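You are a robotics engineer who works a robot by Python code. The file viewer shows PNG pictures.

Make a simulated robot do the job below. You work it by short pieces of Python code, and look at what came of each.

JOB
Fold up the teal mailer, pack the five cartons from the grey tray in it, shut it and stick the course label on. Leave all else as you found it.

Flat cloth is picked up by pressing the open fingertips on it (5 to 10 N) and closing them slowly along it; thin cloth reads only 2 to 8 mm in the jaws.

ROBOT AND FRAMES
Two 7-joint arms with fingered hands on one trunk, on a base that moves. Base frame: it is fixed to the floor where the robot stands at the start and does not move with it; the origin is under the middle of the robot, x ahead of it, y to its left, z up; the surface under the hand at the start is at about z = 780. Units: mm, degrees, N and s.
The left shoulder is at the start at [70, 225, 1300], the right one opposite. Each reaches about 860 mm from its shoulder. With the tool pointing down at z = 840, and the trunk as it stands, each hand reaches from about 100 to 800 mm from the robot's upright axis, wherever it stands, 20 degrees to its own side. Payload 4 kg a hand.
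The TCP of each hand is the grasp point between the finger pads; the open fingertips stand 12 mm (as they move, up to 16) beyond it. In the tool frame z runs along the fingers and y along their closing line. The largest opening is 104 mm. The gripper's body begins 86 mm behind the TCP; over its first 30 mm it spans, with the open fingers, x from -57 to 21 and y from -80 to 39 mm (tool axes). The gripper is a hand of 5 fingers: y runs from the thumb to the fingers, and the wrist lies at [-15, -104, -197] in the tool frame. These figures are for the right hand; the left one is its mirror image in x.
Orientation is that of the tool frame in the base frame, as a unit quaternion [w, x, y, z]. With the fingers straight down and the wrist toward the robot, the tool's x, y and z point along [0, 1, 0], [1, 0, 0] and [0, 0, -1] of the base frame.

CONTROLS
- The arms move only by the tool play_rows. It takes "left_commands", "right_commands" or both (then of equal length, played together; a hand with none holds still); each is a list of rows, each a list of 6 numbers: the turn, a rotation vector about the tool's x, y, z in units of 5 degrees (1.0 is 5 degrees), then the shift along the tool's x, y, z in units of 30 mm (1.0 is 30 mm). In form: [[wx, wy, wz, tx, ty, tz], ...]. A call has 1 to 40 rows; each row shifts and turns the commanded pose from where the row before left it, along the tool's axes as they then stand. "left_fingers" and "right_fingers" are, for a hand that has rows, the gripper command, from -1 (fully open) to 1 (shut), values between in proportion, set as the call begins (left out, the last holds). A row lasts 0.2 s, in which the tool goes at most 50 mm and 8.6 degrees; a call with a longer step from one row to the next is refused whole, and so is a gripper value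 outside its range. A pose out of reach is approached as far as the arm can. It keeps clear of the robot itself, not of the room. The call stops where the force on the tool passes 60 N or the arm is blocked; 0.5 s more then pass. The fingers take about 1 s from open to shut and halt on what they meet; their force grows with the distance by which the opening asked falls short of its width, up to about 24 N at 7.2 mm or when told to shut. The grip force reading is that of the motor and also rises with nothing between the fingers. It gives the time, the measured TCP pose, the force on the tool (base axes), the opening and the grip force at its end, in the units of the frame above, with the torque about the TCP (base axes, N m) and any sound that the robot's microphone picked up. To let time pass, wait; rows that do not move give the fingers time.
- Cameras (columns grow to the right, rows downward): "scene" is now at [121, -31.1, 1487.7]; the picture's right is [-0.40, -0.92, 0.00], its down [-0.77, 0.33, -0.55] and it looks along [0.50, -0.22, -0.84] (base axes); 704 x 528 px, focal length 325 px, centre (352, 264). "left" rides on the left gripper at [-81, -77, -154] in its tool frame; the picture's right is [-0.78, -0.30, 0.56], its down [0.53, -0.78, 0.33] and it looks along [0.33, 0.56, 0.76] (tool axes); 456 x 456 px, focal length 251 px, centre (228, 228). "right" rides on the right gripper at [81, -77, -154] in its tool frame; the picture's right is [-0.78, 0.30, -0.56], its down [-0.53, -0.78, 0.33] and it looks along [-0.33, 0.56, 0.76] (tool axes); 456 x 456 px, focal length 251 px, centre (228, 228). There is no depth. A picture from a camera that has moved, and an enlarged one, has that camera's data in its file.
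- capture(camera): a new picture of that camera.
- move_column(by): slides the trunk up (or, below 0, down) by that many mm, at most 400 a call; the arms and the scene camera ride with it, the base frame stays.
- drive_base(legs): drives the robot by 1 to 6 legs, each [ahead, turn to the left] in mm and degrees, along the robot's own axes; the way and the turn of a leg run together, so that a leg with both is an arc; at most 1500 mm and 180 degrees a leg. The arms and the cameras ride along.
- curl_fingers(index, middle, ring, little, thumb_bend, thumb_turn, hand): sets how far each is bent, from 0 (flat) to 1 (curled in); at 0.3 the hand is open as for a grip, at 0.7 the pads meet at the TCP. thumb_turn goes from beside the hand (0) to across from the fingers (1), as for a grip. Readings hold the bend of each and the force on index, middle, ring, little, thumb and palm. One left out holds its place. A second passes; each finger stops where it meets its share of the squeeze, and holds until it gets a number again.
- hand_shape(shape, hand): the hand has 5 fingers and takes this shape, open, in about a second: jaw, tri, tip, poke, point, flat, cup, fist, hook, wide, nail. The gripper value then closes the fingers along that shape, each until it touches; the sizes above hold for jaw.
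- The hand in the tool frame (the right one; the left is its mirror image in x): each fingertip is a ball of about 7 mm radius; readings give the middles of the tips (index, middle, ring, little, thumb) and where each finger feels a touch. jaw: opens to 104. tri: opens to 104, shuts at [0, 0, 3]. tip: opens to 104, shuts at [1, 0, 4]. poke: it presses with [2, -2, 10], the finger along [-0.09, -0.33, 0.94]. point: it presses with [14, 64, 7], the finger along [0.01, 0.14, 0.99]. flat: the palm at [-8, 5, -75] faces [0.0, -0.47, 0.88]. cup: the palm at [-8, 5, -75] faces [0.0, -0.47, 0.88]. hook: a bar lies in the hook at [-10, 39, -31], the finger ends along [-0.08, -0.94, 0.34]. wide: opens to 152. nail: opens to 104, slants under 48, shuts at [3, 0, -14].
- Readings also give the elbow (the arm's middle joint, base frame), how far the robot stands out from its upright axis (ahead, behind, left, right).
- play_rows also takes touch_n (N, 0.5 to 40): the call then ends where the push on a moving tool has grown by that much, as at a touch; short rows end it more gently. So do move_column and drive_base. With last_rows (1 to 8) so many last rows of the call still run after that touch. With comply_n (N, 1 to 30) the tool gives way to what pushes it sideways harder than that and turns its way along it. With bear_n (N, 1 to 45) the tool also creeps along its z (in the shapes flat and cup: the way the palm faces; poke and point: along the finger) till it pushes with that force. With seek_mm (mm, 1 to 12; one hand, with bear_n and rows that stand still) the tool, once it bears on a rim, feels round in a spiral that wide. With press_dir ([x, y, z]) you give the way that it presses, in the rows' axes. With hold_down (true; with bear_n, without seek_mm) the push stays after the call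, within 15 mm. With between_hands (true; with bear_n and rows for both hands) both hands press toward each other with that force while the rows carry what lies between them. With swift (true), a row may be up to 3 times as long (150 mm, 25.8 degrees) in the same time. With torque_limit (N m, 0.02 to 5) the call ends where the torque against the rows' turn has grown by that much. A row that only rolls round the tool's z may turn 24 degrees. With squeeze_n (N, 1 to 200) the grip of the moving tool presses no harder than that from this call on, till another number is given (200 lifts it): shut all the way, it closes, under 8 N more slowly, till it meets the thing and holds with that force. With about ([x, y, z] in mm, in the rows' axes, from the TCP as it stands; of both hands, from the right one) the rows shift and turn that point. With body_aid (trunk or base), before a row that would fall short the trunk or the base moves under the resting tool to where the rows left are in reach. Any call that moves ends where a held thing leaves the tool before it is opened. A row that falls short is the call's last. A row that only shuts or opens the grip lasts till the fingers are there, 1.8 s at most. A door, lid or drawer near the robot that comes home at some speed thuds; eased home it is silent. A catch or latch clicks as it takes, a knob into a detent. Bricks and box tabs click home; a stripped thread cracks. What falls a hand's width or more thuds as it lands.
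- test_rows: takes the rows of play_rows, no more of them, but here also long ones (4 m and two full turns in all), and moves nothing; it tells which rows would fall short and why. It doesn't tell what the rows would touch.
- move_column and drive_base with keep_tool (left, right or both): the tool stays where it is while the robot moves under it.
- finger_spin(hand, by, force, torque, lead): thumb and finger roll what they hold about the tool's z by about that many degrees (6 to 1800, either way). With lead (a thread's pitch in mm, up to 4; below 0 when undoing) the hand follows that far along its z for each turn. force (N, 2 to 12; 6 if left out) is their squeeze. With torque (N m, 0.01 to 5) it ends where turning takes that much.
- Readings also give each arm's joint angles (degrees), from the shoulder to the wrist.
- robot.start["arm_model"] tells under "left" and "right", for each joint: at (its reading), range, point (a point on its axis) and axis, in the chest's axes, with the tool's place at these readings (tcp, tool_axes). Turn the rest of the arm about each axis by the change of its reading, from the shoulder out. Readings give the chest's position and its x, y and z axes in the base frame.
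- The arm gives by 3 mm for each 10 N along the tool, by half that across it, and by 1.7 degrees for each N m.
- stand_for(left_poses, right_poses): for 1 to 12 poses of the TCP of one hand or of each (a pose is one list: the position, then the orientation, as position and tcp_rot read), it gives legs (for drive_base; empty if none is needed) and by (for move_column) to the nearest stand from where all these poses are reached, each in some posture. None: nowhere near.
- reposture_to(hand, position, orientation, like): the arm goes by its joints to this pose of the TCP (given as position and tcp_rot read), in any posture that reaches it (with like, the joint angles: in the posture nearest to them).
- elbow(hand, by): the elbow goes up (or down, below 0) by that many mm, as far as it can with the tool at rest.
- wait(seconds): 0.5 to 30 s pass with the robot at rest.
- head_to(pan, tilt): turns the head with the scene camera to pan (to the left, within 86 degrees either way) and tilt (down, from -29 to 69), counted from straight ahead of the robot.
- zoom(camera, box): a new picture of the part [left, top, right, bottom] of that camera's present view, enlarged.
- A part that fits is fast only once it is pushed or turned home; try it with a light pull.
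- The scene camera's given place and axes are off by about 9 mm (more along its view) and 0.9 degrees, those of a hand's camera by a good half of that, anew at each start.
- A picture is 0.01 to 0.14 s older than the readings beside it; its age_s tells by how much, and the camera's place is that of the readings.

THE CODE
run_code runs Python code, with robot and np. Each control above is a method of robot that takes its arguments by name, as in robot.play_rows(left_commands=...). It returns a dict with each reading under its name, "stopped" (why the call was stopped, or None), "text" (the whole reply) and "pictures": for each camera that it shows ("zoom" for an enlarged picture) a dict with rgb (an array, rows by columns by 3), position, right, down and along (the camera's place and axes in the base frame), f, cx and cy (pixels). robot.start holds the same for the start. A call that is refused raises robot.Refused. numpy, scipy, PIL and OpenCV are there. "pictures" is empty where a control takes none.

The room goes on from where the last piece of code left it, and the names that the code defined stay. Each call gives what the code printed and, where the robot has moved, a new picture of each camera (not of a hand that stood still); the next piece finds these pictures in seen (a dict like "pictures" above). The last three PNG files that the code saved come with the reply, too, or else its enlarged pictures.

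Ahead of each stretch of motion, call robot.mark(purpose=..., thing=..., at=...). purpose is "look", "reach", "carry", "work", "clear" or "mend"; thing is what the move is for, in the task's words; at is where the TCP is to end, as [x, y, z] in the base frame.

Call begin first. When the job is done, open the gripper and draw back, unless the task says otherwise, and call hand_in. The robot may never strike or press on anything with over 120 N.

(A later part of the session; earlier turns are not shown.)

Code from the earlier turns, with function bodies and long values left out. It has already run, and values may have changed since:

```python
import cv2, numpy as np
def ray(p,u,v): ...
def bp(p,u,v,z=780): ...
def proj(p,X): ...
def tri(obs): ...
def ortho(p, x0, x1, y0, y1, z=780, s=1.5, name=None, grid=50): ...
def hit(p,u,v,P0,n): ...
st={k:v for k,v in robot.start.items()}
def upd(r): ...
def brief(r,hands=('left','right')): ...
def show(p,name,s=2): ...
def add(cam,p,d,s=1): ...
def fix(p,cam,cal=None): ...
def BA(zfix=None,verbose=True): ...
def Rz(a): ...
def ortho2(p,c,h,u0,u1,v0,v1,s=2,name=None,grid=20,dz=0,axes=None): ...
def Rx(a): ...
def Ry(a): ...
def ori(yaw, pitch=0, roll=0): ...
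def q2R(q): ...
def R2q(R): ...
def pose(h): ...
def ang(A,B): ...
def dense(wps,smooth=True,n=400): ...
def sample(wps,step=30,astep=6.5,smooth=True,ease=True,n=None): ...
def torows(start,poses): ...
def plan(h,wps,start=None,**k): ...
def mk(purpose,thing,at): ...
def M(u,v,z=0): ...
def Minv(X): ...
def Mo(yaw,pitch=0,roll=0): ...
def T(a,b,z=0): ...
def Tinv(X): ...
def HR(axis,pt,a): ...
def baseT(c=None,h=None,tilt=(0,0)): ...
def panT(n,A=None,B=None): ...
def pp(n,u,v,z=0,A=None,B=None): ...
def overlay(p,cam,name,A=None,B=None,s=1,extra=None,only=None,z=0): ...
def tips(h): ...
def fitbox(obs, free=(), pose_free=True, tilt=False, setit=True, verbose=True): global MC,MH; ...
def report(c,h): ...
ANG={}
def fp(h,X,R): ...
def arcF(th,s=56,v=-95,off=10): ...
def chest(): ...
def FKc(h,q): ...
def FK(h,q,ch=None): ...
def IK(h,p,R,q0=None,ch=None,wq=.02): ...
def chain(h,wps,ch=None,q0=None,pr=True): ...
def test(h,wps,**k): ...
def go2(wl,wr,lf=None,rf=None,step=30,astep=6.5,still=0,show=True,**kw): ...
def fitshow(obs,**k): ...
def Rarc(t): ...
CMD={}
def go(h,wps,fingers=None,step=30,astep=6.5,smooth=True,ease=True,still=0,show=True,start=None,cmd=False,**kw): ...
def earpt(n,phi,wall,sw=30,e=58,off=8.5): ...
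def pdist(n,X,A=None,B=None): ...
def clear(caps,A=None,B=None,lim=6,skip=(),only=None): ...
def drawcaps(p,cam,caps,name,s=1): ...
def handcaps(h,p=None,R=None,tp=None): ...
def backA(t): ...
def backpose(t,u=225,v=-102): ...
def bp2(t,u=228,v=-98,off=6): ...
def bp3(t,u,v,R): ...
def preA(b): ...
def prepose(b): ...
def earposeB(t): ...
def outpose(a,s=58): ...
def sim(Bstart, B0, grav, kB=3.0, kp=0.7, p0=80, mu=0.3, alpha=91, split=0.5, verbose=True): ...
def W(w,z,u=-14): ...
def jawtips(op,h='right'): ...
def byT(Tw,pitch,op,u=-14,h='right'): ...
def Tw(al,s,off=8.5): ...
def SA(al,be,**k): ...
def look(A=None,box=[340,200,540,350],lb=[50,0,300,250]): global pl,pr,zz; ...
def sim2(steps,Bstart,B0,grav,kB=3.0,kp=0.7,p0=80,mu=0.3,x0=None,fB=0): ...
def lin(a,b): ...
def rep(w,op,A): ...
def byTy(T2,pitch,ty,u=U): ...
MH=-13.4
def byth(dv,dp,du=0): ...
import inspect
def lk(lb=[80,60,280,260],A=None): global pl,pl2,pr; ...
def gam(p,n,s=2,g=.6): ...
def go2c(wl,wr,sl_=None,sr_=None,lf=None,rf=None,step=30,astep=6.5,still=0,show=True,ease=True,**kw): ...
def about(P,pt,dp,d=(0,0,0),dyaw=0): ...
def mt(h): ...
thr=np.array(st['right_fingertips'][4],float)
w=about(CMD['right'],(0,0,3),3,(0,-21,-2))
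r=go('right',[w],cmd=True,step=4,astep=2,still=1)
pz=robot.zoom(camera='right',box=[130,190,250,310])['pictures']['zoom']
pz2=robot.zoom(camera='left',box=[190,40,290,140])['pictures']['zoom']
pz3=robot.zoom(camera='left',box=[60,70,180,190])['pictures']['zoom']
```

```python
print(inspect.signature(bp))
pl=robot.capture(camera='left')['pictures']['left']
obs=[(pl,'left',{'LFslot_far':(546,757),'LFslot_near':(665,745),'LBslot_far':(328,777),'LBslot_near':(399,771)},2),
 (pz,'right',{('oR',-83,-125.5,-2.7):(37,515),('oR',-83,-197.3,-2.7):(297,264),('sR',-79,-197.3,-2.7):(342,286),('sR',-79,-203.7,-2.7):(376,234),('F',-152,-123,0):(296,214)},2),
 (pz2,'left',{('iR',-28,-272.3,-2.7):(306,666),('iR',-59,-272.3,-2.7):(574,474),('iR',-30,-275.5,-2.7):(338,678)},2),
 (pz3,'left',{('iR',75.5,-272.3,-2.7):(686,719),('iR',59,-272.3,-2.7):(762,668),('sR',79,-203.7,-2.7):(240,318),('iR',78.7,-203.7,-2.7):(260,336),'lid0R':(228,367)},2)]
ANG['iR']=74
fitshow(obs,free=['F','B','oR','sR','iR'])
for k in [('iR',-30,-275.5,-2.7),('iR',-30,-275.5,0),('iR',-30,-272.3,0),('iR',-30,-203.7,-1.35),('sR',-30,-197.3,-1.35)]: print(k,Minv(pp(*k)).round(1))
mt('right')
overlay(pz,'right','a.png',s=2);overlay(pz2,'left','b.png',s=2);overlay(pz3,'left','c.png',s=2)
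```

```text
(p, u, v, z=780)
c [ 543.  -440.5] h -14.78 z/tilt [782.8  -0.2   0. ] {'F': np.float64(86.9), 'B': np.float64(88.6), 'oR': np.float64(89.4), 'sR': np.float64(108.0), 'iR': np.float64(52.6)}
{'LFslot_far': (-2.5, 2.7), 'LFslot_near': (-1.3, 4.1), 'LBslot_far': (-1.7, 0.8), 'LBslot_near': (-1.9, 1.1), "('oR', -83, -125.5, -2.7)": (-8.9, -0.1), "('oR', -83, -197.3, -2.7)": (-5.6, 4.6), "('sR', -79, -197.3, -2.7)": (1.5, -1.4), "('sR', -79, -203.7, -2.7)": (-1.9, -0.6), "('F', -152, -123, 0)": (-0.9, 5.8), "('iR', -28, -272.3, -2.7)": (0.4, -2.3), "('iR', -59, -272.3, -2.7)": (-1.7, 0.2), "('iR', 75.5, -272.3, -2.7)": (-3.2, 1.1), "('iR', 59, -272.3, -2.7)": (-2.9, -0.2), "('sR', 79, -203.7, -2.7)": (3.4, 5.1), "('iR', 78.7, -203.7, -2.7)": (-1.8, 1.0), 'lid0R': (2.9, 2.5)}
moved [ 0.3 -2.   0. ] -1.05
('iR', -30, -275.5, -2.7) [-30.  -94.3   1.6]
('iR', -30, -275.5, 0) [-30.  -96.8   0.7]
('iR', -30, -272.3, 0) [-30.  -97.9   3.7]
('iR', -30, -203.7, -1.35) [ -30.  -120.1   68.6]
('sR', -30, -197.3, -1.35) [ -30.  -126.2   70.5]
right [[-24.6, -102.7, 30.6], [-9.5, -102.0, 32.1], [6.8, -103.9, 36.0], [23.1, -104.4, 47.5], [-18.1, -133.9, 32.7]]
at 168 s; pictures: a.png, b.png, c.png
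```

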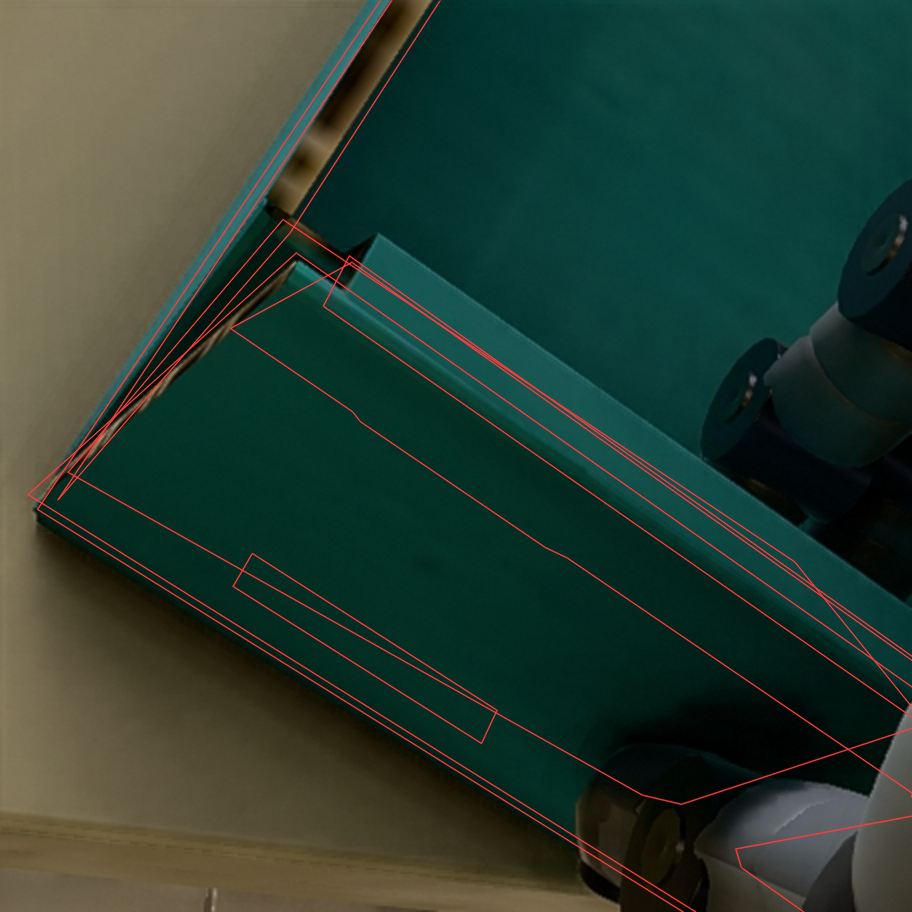

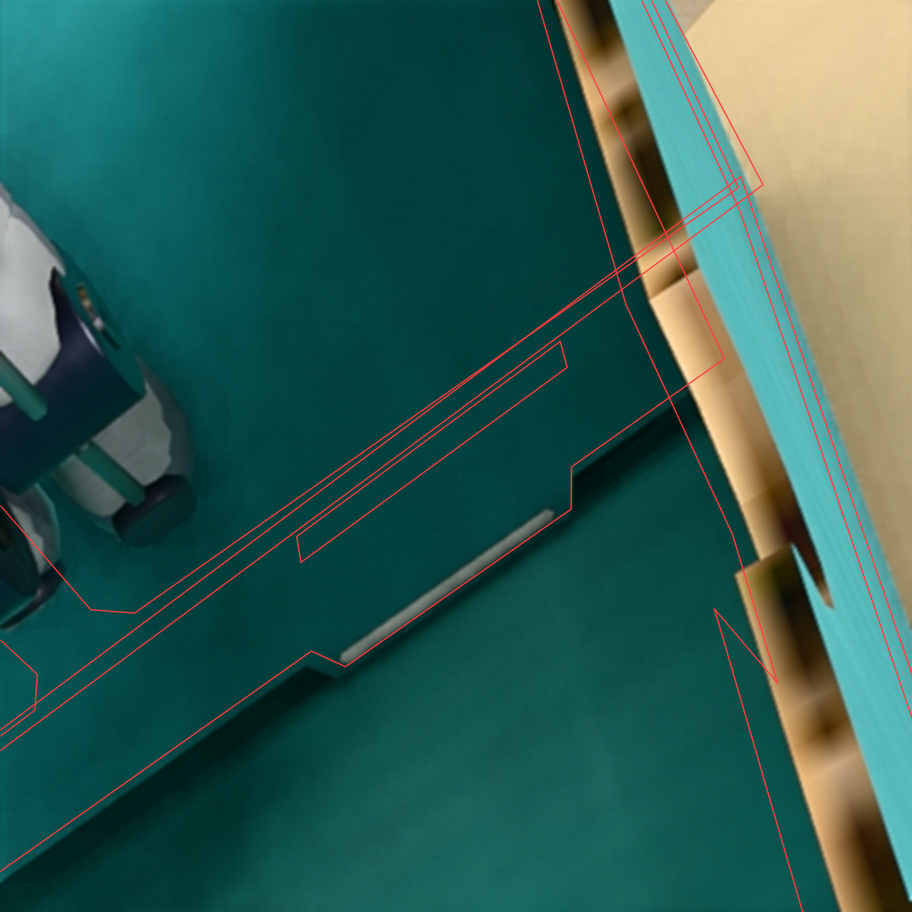

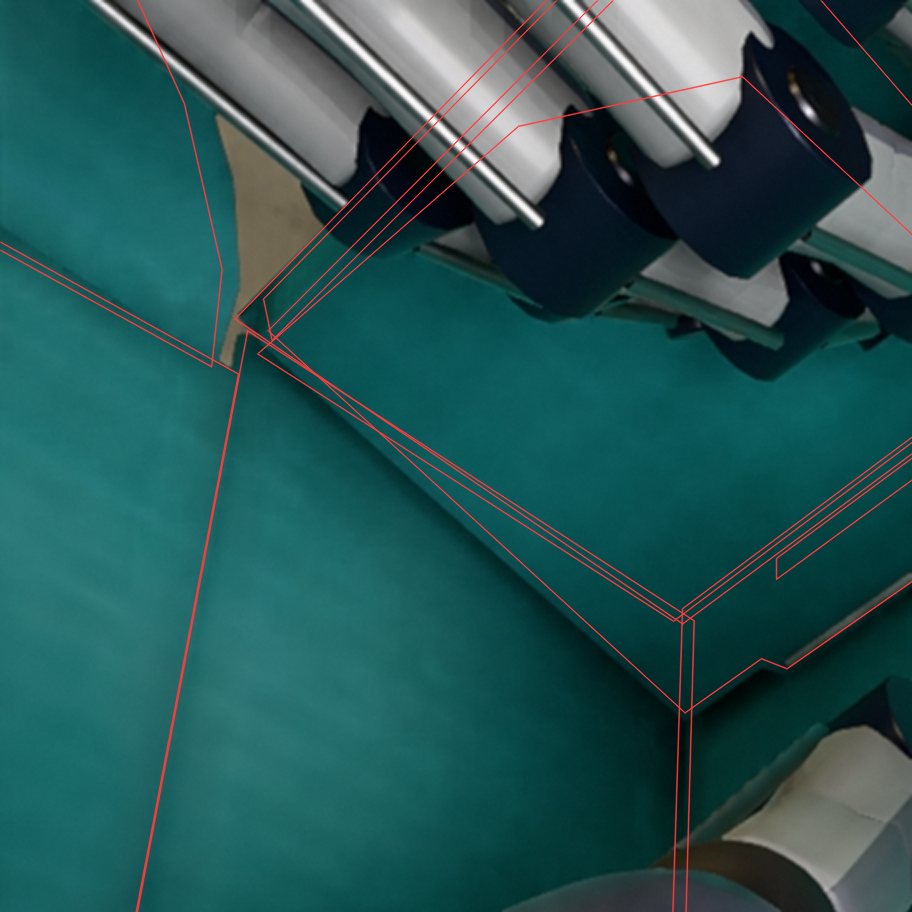

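```python
def Rp(R): 
    z=Rz(-MH)@R[:,2];y=Rz(-MH)@R[:,1];return round(np.degrees(np.arctan2(y[1],y[0])),1),round(np.degrees(np.arcsin(y[2])),1)
print(Minv(CMD['right'][0]),Rp(CMD['right'][1]))
u0=-17
w1=(M(u0,-108,28),Mo(90,-3));w2=(M(u0,-102,14),Mo(90,-4))
mk('work','right inner wall of the teal mailer',w2[0])
r=go('right',[w1,w2],cmd=True,step=7,astep=2.5);mt('right')
w3=(M(u0,-112,15.5),Mo(90,1));w4=(M(u0,-121,17),Mo(90,5))
r=go('right',[w3,w4],cmd=True,step=4,astep=2,still=1);mt('right');print(st['right_fingertips'],st['left_wrist_force'])
print([l for l in r['text'].split('\n') if 'sound' in l or 'click' in l or 'hear' in l])
lk([80,30,280,230])
```

```text
[ -16.6 -119.4   31. ] (np.float64(92.6), np.float64(0.0))
t 169.4 stopped: None
right p [ 498.6 -537.2  813.7] q [0.003, 0.132, 0.991, -0.032] F [-4.1, -7.6, 31.9] T [-0.28, 0.13, 0.0] w 12.3 ff [19.3, 3.9, 0.7, 0.0, 28.0, 0.1] J [31.9, 26.5, -55.7, 86.5, 54.0, -55.8, -25.8]
{'left_still pressing with': 22, 'left_touch': [None, [11.2, 107.1, -14.7], None, None, [-1.3, -85.6, -13.0]], 'right_touch': [[6.0, -0.5, 1.9], [-13.9, 1.8, 7.5], [-26.9, -1.3, 1.2], None, [0.1, -22.4, 1.9]], "right joints allow a turn about the tool's z of": [110.0, -120.0]}
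 rows 6 err [-1.9 -2.5 16.9] 1.0
right [[-23.6, -101.7, 28.4], [-6.6, -99.9, 29.9], [9.4, -99.5, 32.0], [24.6, -97.6, 42.8], [-19.0, -133.1, 29.3]]
t 171.2 stopped: None
right p [ 498.5 -545.   814.7] q [0.013, 0.128, 0.99, 0.055] F [7.4, 14.3, 20.5] T [0.03, -0.01, 0.07] w 12.0 ff [23.9, 7.8, 5.2, 2.8, 20.9, 0.0] J [26.8, 31.6, -52.3, 89.2, 63.5, -45.6, -35.6]
{'left_still pressing with': 22, 'left_touch': [None, [10.1, 106.7, -13.7], None, None, [-1.2, -84.6, -13.1]], 'right_touch': [[10.5, 5.4, 4.4], [-12.3, 7.2, 4.8], [-27.5, 6.5, 1.9], [-42.4, 2.8, -10.1], [1.0, -16.0, 1.9]], "right joints allow a turn about the tool's z of": [100.0, -160.0]}
 rows 8 err [ 2.8  8.1 14.9] 1.6
right [[-26.5, -102.0, 27.0], [-4.4, -101.4, 29.6], [11.0, -101.7, 32.8], [26.3, -105.7, 44.2], [-16.6, -132.9, 27.3]]
[[10.2, 9.8, 5.9], [-11.9, 10.7, 3.7], [-27.4, 10.7, 0.6], [-42.8, 8.0, -11.0], [0.3, -20.9, 2.3]] [-2.2, -5.3, 20.6]
[]
at 171 s; pictures: scene, right, b.png, a.png
```

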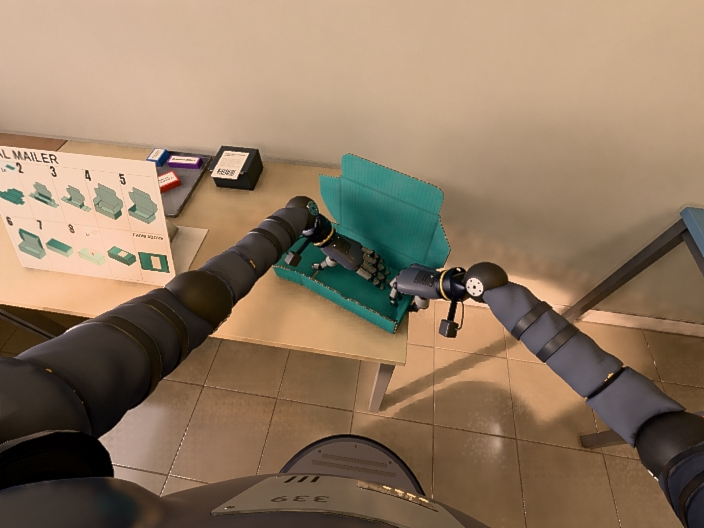

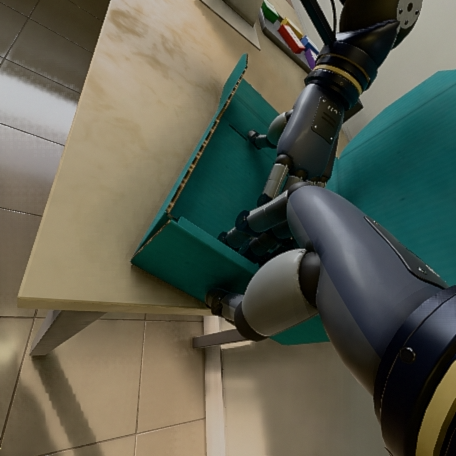

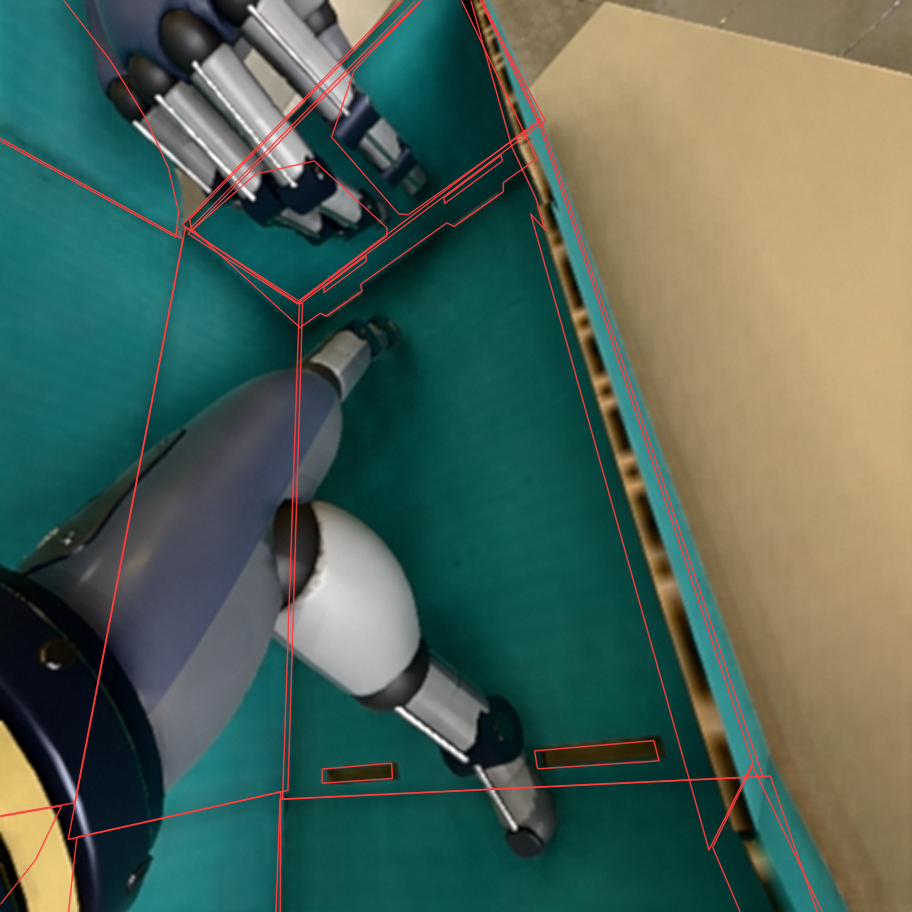

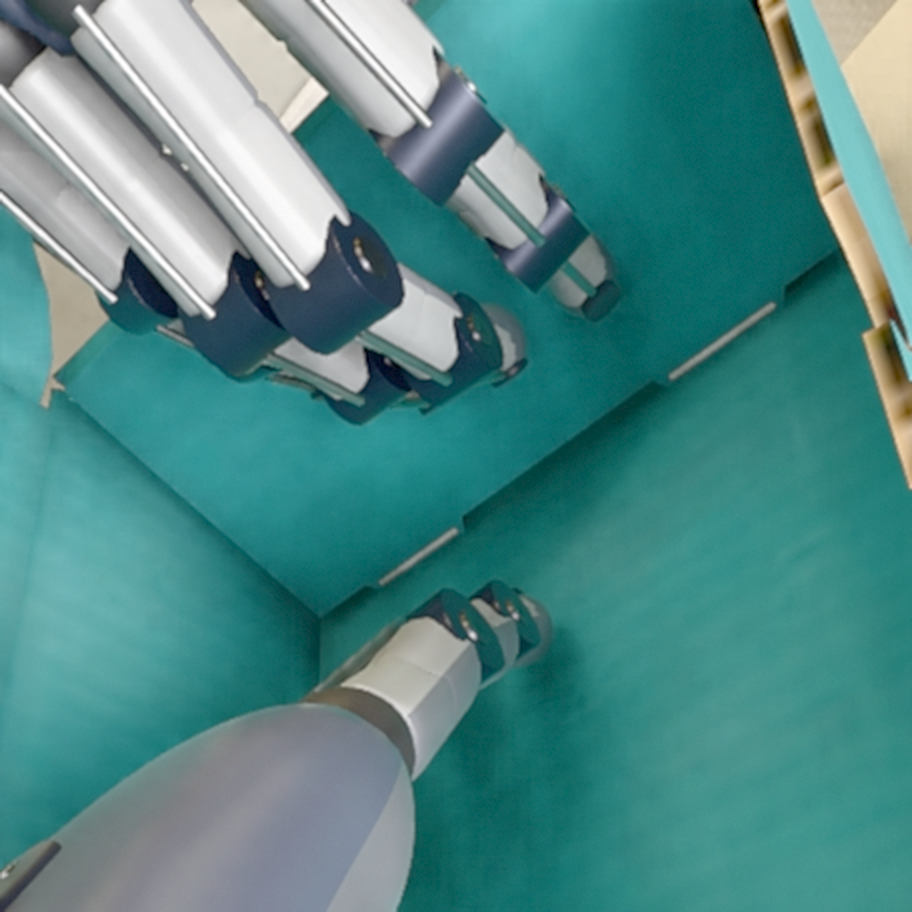

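```python
w2=(M(u0,-113,14),Mo(90,-5))
mk('mend','right inner wall of the teal mailer',w2[0])
r=go('right',[(M(u0,-116,19),Mo(90,0)),w2],cmd=True,step=4,astep=2.5,fingers=1-30/52);mt('right');print(st['right_fingertips'])
lk([80,30,280,230])
```

```text
t 172.9 stopped: None
right p [ 496.6 -547.7  797.7] q [-0.005, 0.132, 0.99, -0.039] F [0.6, 2.4, 0.2] T [0.06, 0.02, -0.03] w 32.1 ff [1.6, 0.6, 0.3, 0.0, 0.0, 0.0] J [30.8, 27.4, -56.0, 86.0, 54.4, -55.1, -26.6]
{'left_still pressing with': 22, 'left_touch': [None, [9.7, 107.0, -14.7], None, None, [-2.3, -84.9, -13.1]], 'right_touch': [[7.4, 18.4, 6.3], [-10.9, 18.3, 6.2], None, None, None], "right joints allow a turn about the tool's z of": [110.0, -140.0]}
 rows 6 err [-1.1 -2.3  0.9] 0.6
right [[-23.3, -93.0, 8.8], [-7.6, -92.4, 10.1], [10.9, -93.0, 13.7], [25.0, -90.9, 25.4], [-17.3, -139.0, 13.8]]
[[6.0, 22.9, 4.3], [-9.7, 23.5, 3.0], [-28.2, 22.8, -0.6], [-42.3, 24.0, -12.4], [-0.4, -23.3, 2.9]]
at 173 s; pictures: scene, right, b.png, a.png
```

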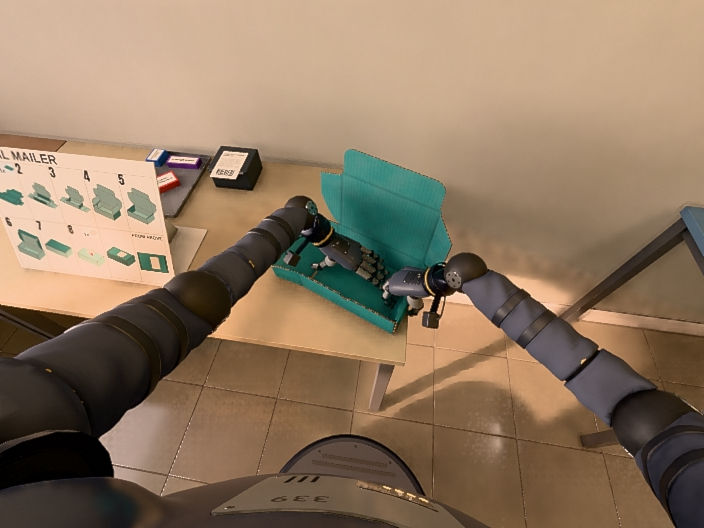

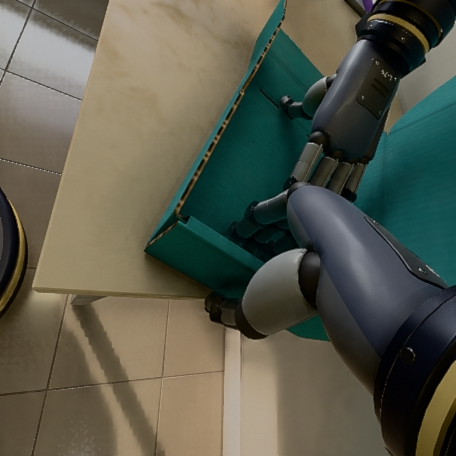

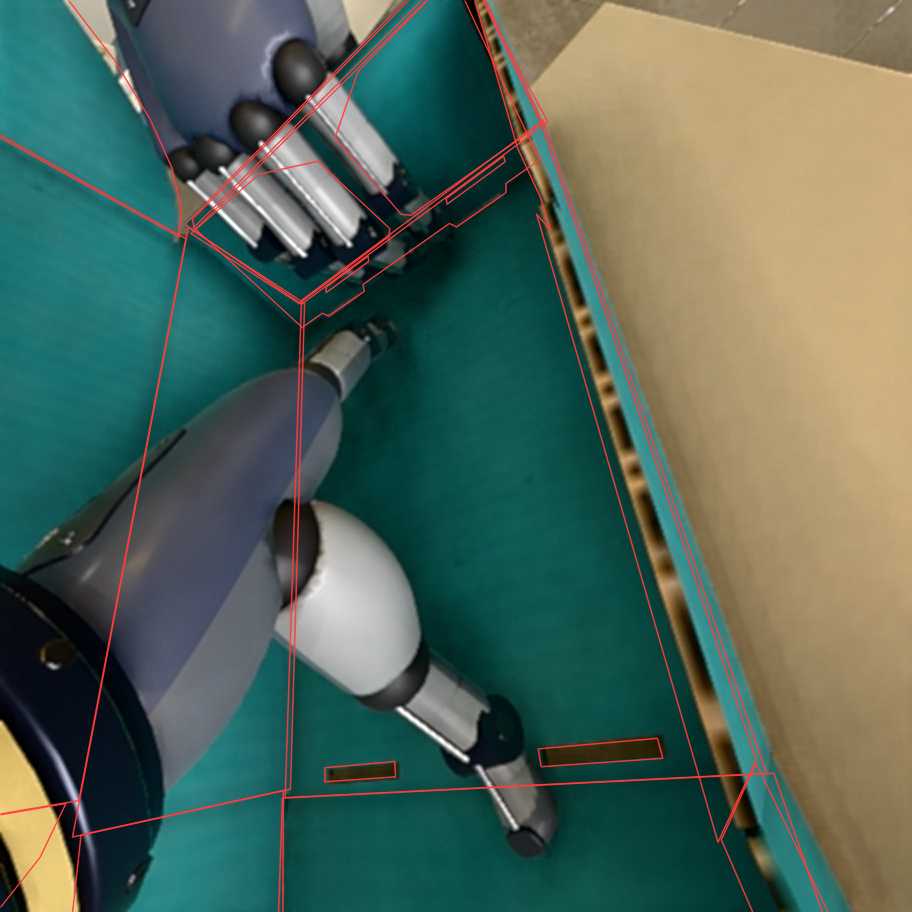

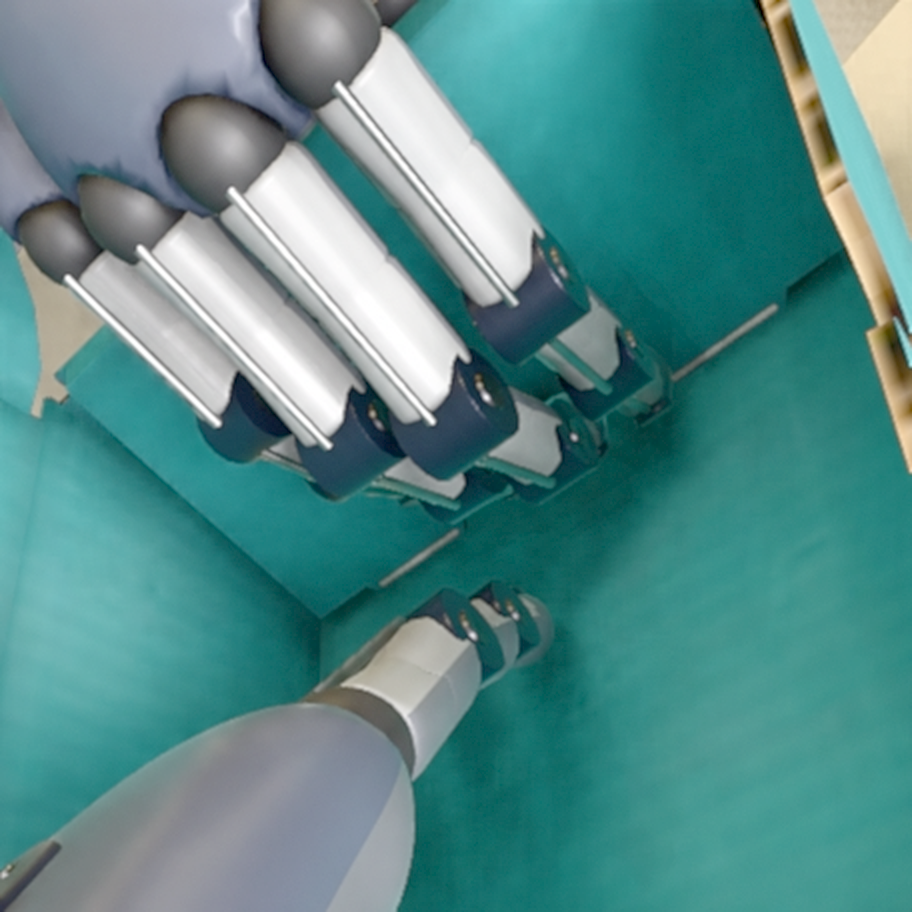

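```python
def snd(r): print('SOUND',{k:v for k,v in r.items() if any(s in k.lower() for s in('sound','click','hear','micro'))})
w3=(M(u0,-116,15),Mo(90,1));w4=(M(u0,-122,17),Mo(90,9))
mk('work','right inner wall of the teal mailer',w4[0])
r=go('right',[w3,w4],cmd=True,step=3,astep=2.5,fingers=1,still=2);mt('right');print(st['right_fingertips'],st['left_wrist_force']);snd(r)
lk([80,30,280,230])
```

```text
t 175.0 stopped: None
right p [ 493.3 -555.2  798.7] q [0.01, 0.128, 0.989, 0.074] F [-1.0, 0.3, -4.8] T [-0.11, 0.06, 0.13] w 11.5 ff [10.8, 4.2, 1.6, 2.0, 18.7, 0.0] J [24.3, 32.7, -51.6, 87.5, 68.2, -42.0, -41.5]
{'left_mean force': [-2.83, -2.86, 23.6], 'left_still pressing with': 22, 'left_touch': [None, [8.8, 107.9, -14.9], None, None, [-2.2, -85.6, -13.5]], 'right_mean force': [0.34, -0.04, -4.29], 'right_touch': [[5.9, 8.4, 2.5], [-10.9, 8.1, 2.3], [-26.9, 8.2, -1.0], [-42.0, 10.4, -12.7], [0.5, -2.1, 1.8]], "right joints allow a turn about the tool's z of": [90.0, -160.0]}
 rows 10 err [-2.1 -1.1 -1.1] 0.4
right [[-25.7, -110.8, 14.3], [-8.2, -110.2, 15.6], [8.9, -109.6, 19.5], [22.8, -110.9, 30.1], [-20.7, -128.9, 14.2]]
[[6.9, 12.4, 3.5], [-10.6, 13.2, 2.3], [-27.7, 14.4, -1.5], [-41.6, 14.7, -12.1], [1.9, -5.5, 0.9]] [-2.7, -3.1, 24.4]
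SOUND {}
at 175 s; pictures: scene, right, b.png, a.png
```

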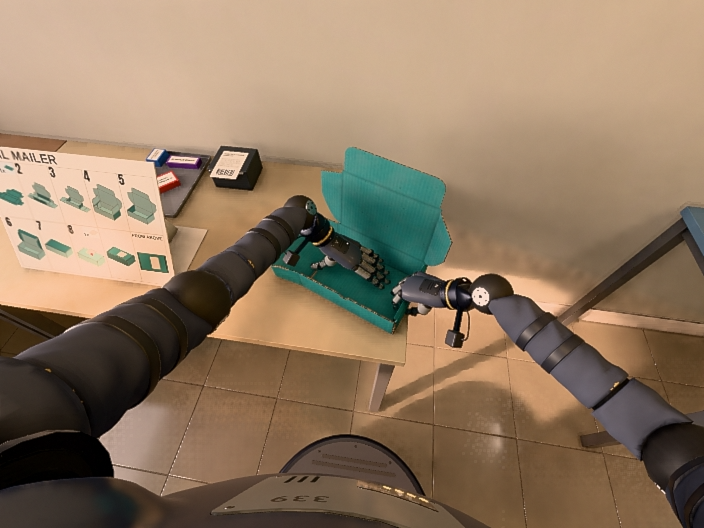

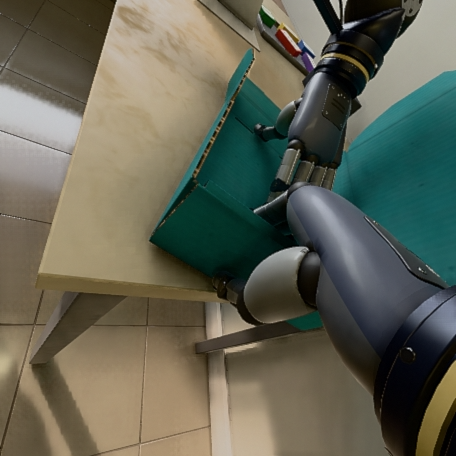

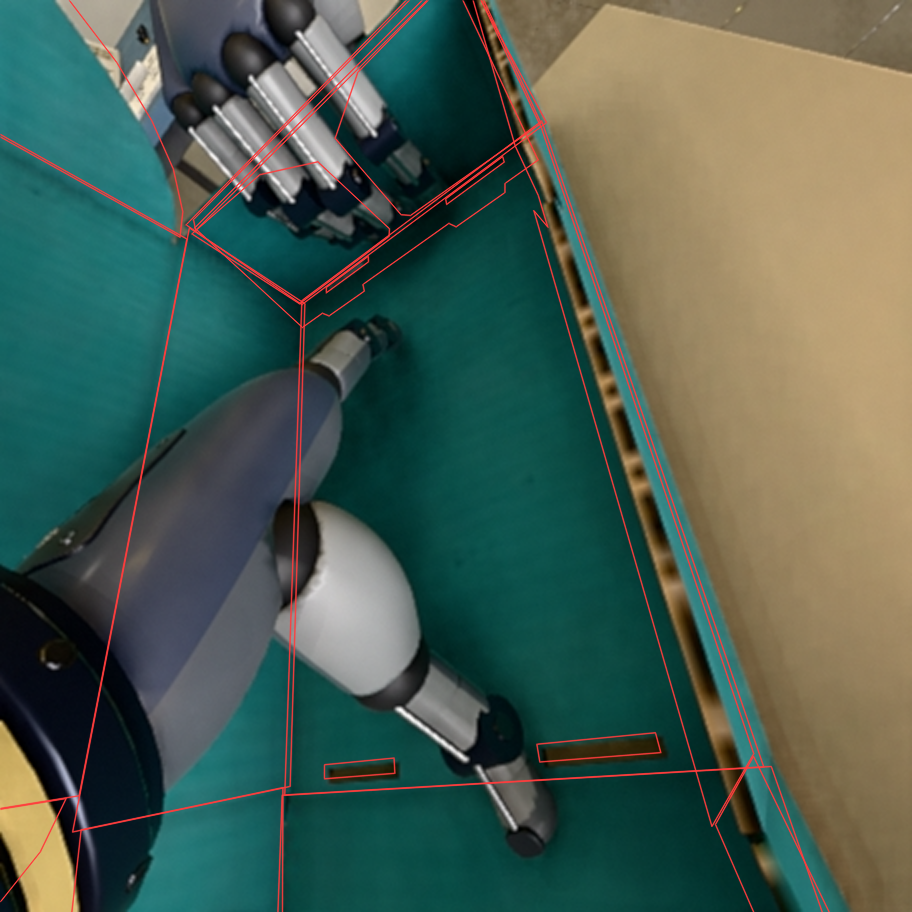

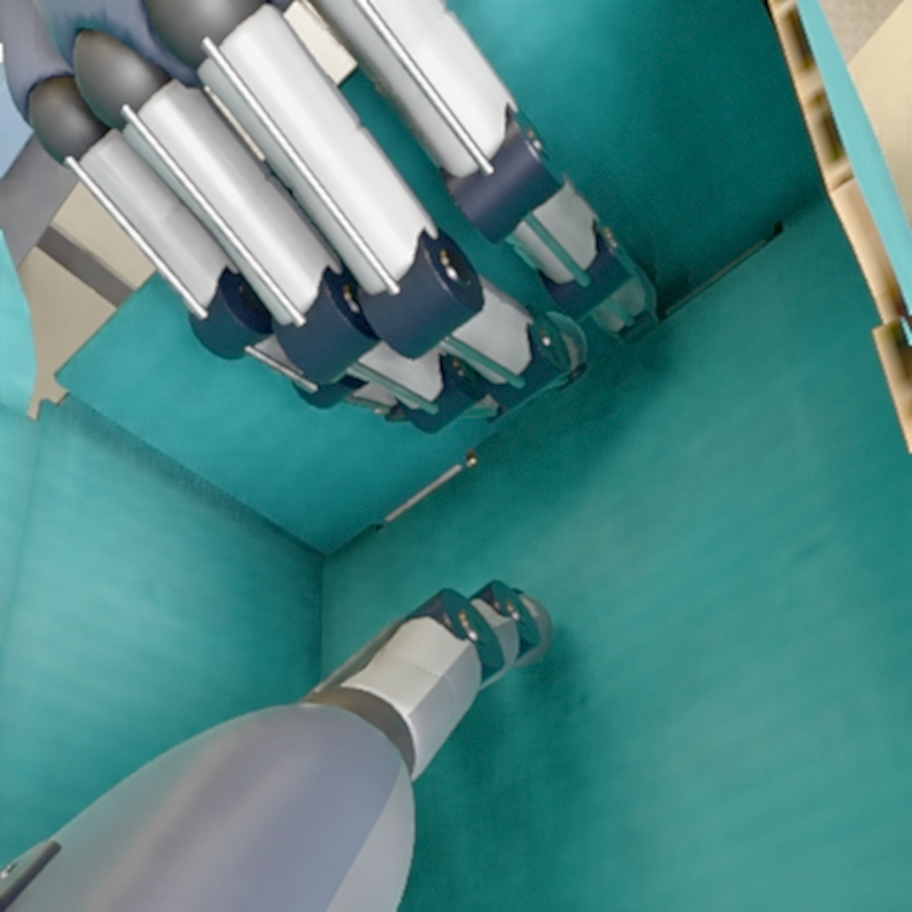

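```python
print(r['text'][1400:]);print([k for k in r])
pz2=robot.zoom(camera='left',box=[205,65,265,125])['pictures']['zoom'];gam(pz2,'b.png',g=.45)
pz3=robot.zoom(camera='left',box=[140,110,200,170])['pictures']['zoom'];gam(pz3,'c.png',g=.45)
pz=robot.zoom(camera='right',box=[140,160,260,280])['pictures']['zoom'];gam(pz,'a.png',g=.5)
```

```text
about the tool's z of: [90.0, -160.0]
trunk travel left (down, up): [-793.0, 147.0]
robot x, y, heading: [10.2, -548.0, 8.3]
stands out: [632.0, 270.0, 322.0, 472.0]
chest position: [8.7, -550.2, 1299.0]
chest axes: [[0.9894, 0.1452, 0.0024], [-0.1452, 0.9894, 0.0009], [-0.0022, -0.0013, 1.0]]
head pan, tilt: [8.0, 56.0]
['stopped', 'text', 'time', 'left_position', 'left_tcp_rot', 'left_wrist_force', 'left_mean force', 'left_still pressing with', 'left_torque', 'left_gripper_width', 'left_grasp_force', 'left_shape', 'left_bend', 'left_finger forces', 'left_fingertips', 'left_touch', 'left_joint angles', 'left_elbow', 'right_position', 'right_tcp_rot', 'right_wrist_force', 'right_mean force', 'right_torque', 'right_gripper_width', 'right_grasp_force', 'right_shape', 'right_bend', 'right_finger forces', 'right_fingertips', 'right_touch', 'right_joint angles', 'right_elbow', "right joints allow a turn about the tool's z of", 'trunk travel left (down, up)', 'robot x, y, heading', 'stands out', 'chest position', 'chest axes', 'head pan, tilt', 'pictures']
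at 175 s; pictures: b.png, c.png, a.png
```

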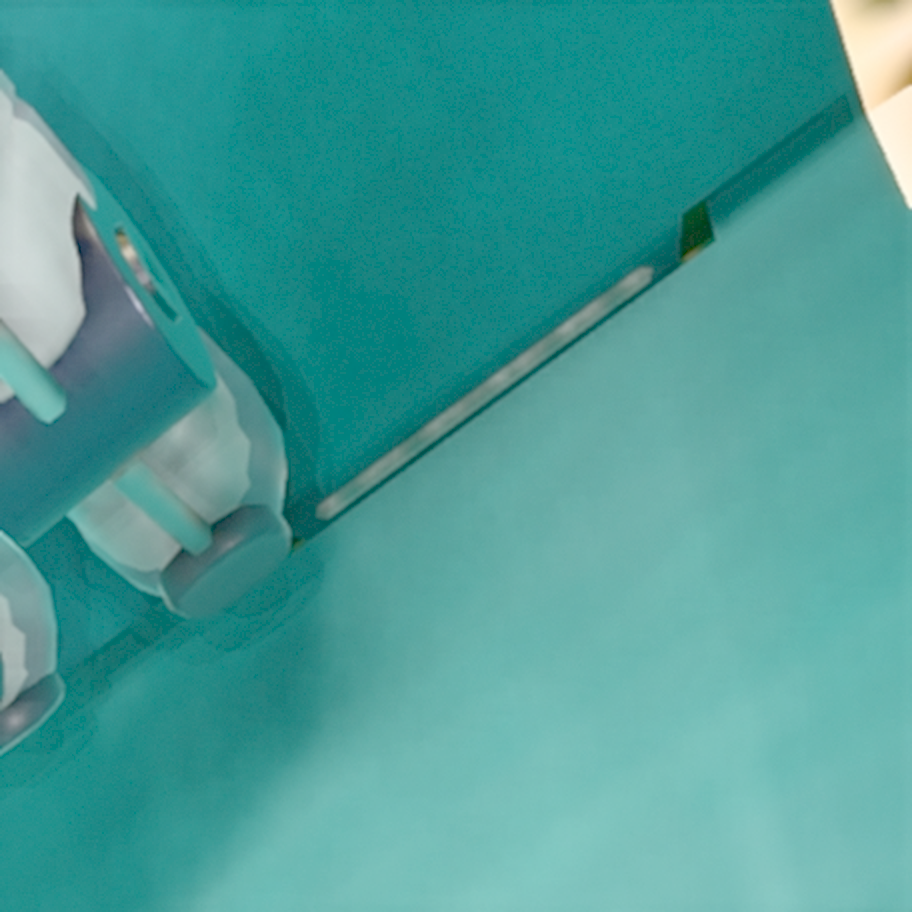

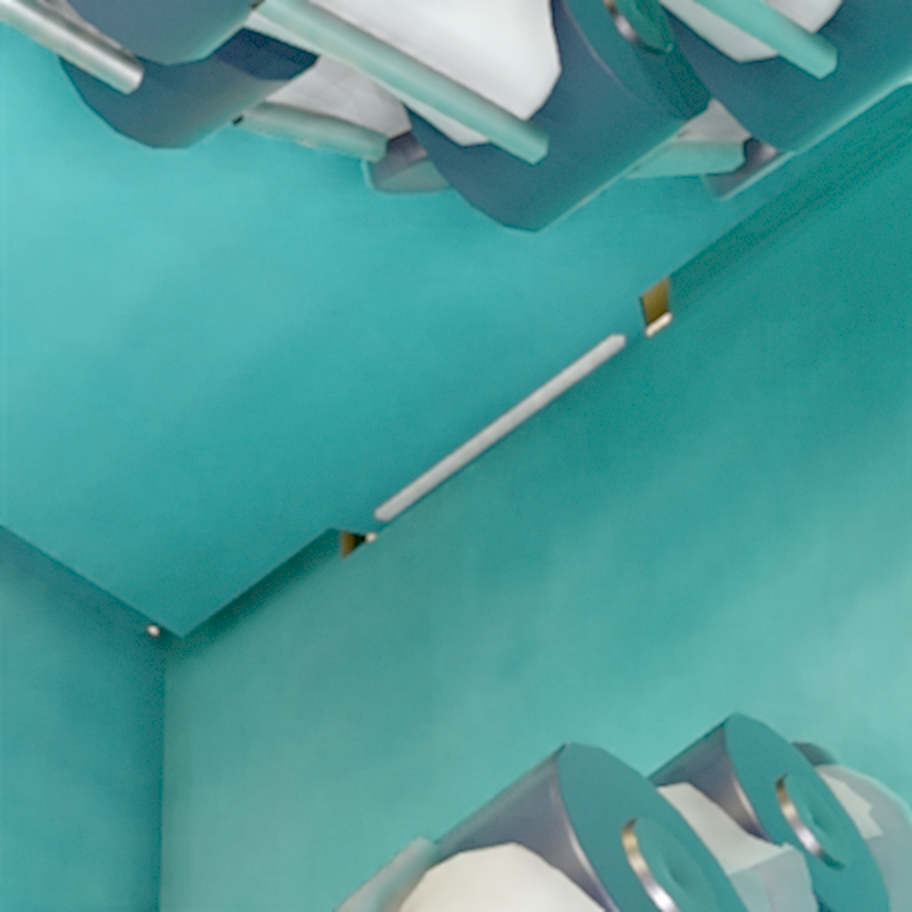

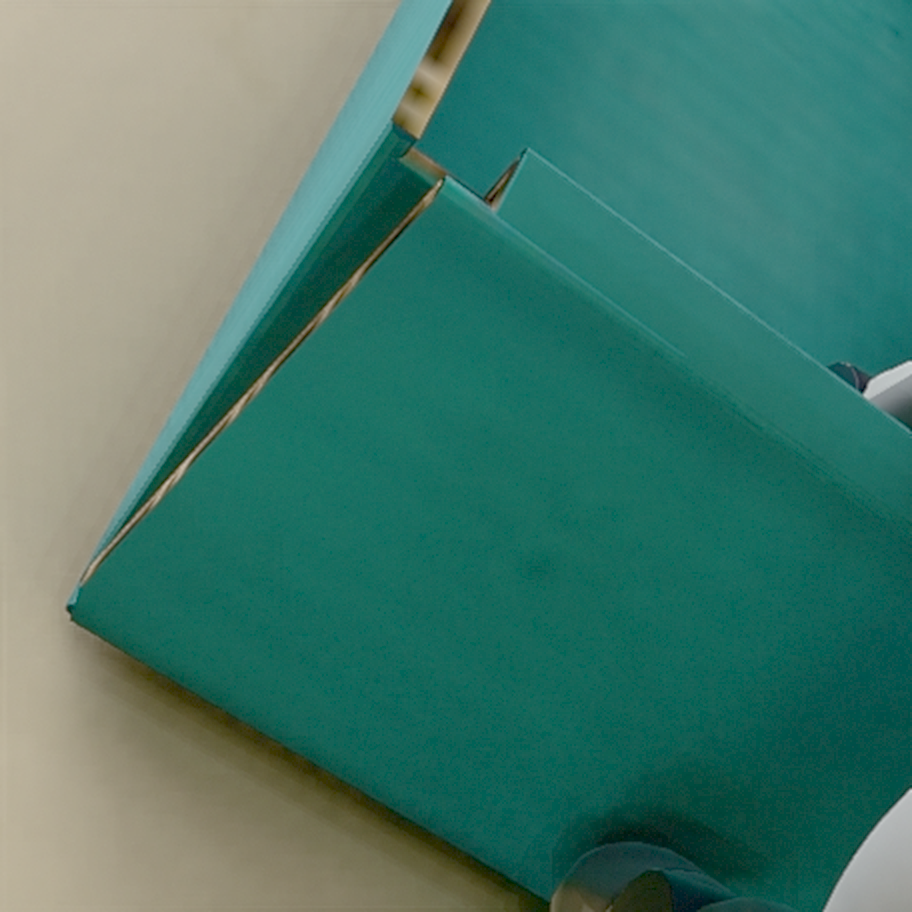

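```python
w4=(M(u0,-122.5,8),Mo(90,-2))
mk('work','tabs of the right inner wall',w4[0])
r=go('right',[w4],cmd=True,step=2,astep=2.5,still=1);mt('right');print(st['right_fingertips'],st['left_wrist_force']);snd(r)
def tabs():
    global pz2,pz3,pz
    pz2=robot.zoom(camera='left',box=[205,65,265,125])['pictures']['zoom'];gam(pz2,'b.png',g=.45)
    pz3=robot.zoom(camera='left',box=[140,110,200,170])['pictures']['zoom'];gam(pz3,'c.png',g=.45)
    pz=robot.zoom(camera='right',box=[130,160,250,280])['pictures']['zoom'];gam(pz,'a.png',g=.5)
tabs()
```

```text
t 176.7 stopped: None
right p [ 494.3 -554.9  795.9] q [0.003, 0.128, 0.992, -0.013] F [-1.8, -1.3, 7.7] T [0.09, -0.04, 0.07] w 10.3 ff [11.6, 4.8, 2.7, 0.2, 20.0, 0.0] J [28.7, 29.8, -54.9, 87.2, 57.2, -51.2, -30.3]
{'left_still pressing with': 22, 'left_touch': [None, [8.8, 105.6, -14.7], None, None, [-0.7, -84.8, -13.2]], 'right_touch': [[6.6, 7.0, 4.6], [-11.3, 7.3, 1.7], [-27.9, 7.0, -1.3], None, [0.9, -1.8, 0.2]], "right joints allow a turn about the tool's z of": [110.0, -150.0], 'heard': 'click, click'}
 rows 7 err [-1.  -0.3  5.1] 0.8
right [[-24.6, -111.9, 10.1], [-6.5, -111.0, 11.4], [10.7, -110.7, 13.8], [23.5, -110.2, 24.6], [-18.2, -130.0, 12.8]]
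[[6.7, 11.3, 2.7], [-11.4, 12.1, 1.5], [-28.6, 12.3, -0.7], [-41.5, 12.5, -11.4], [0.3, -6.9, 0.5]] [-1.7, -1.8, 22.2]
SOUND {'heard': 'click, click'}
at 177 s; pictures: scene, right, b.png, c.png, a.png
```

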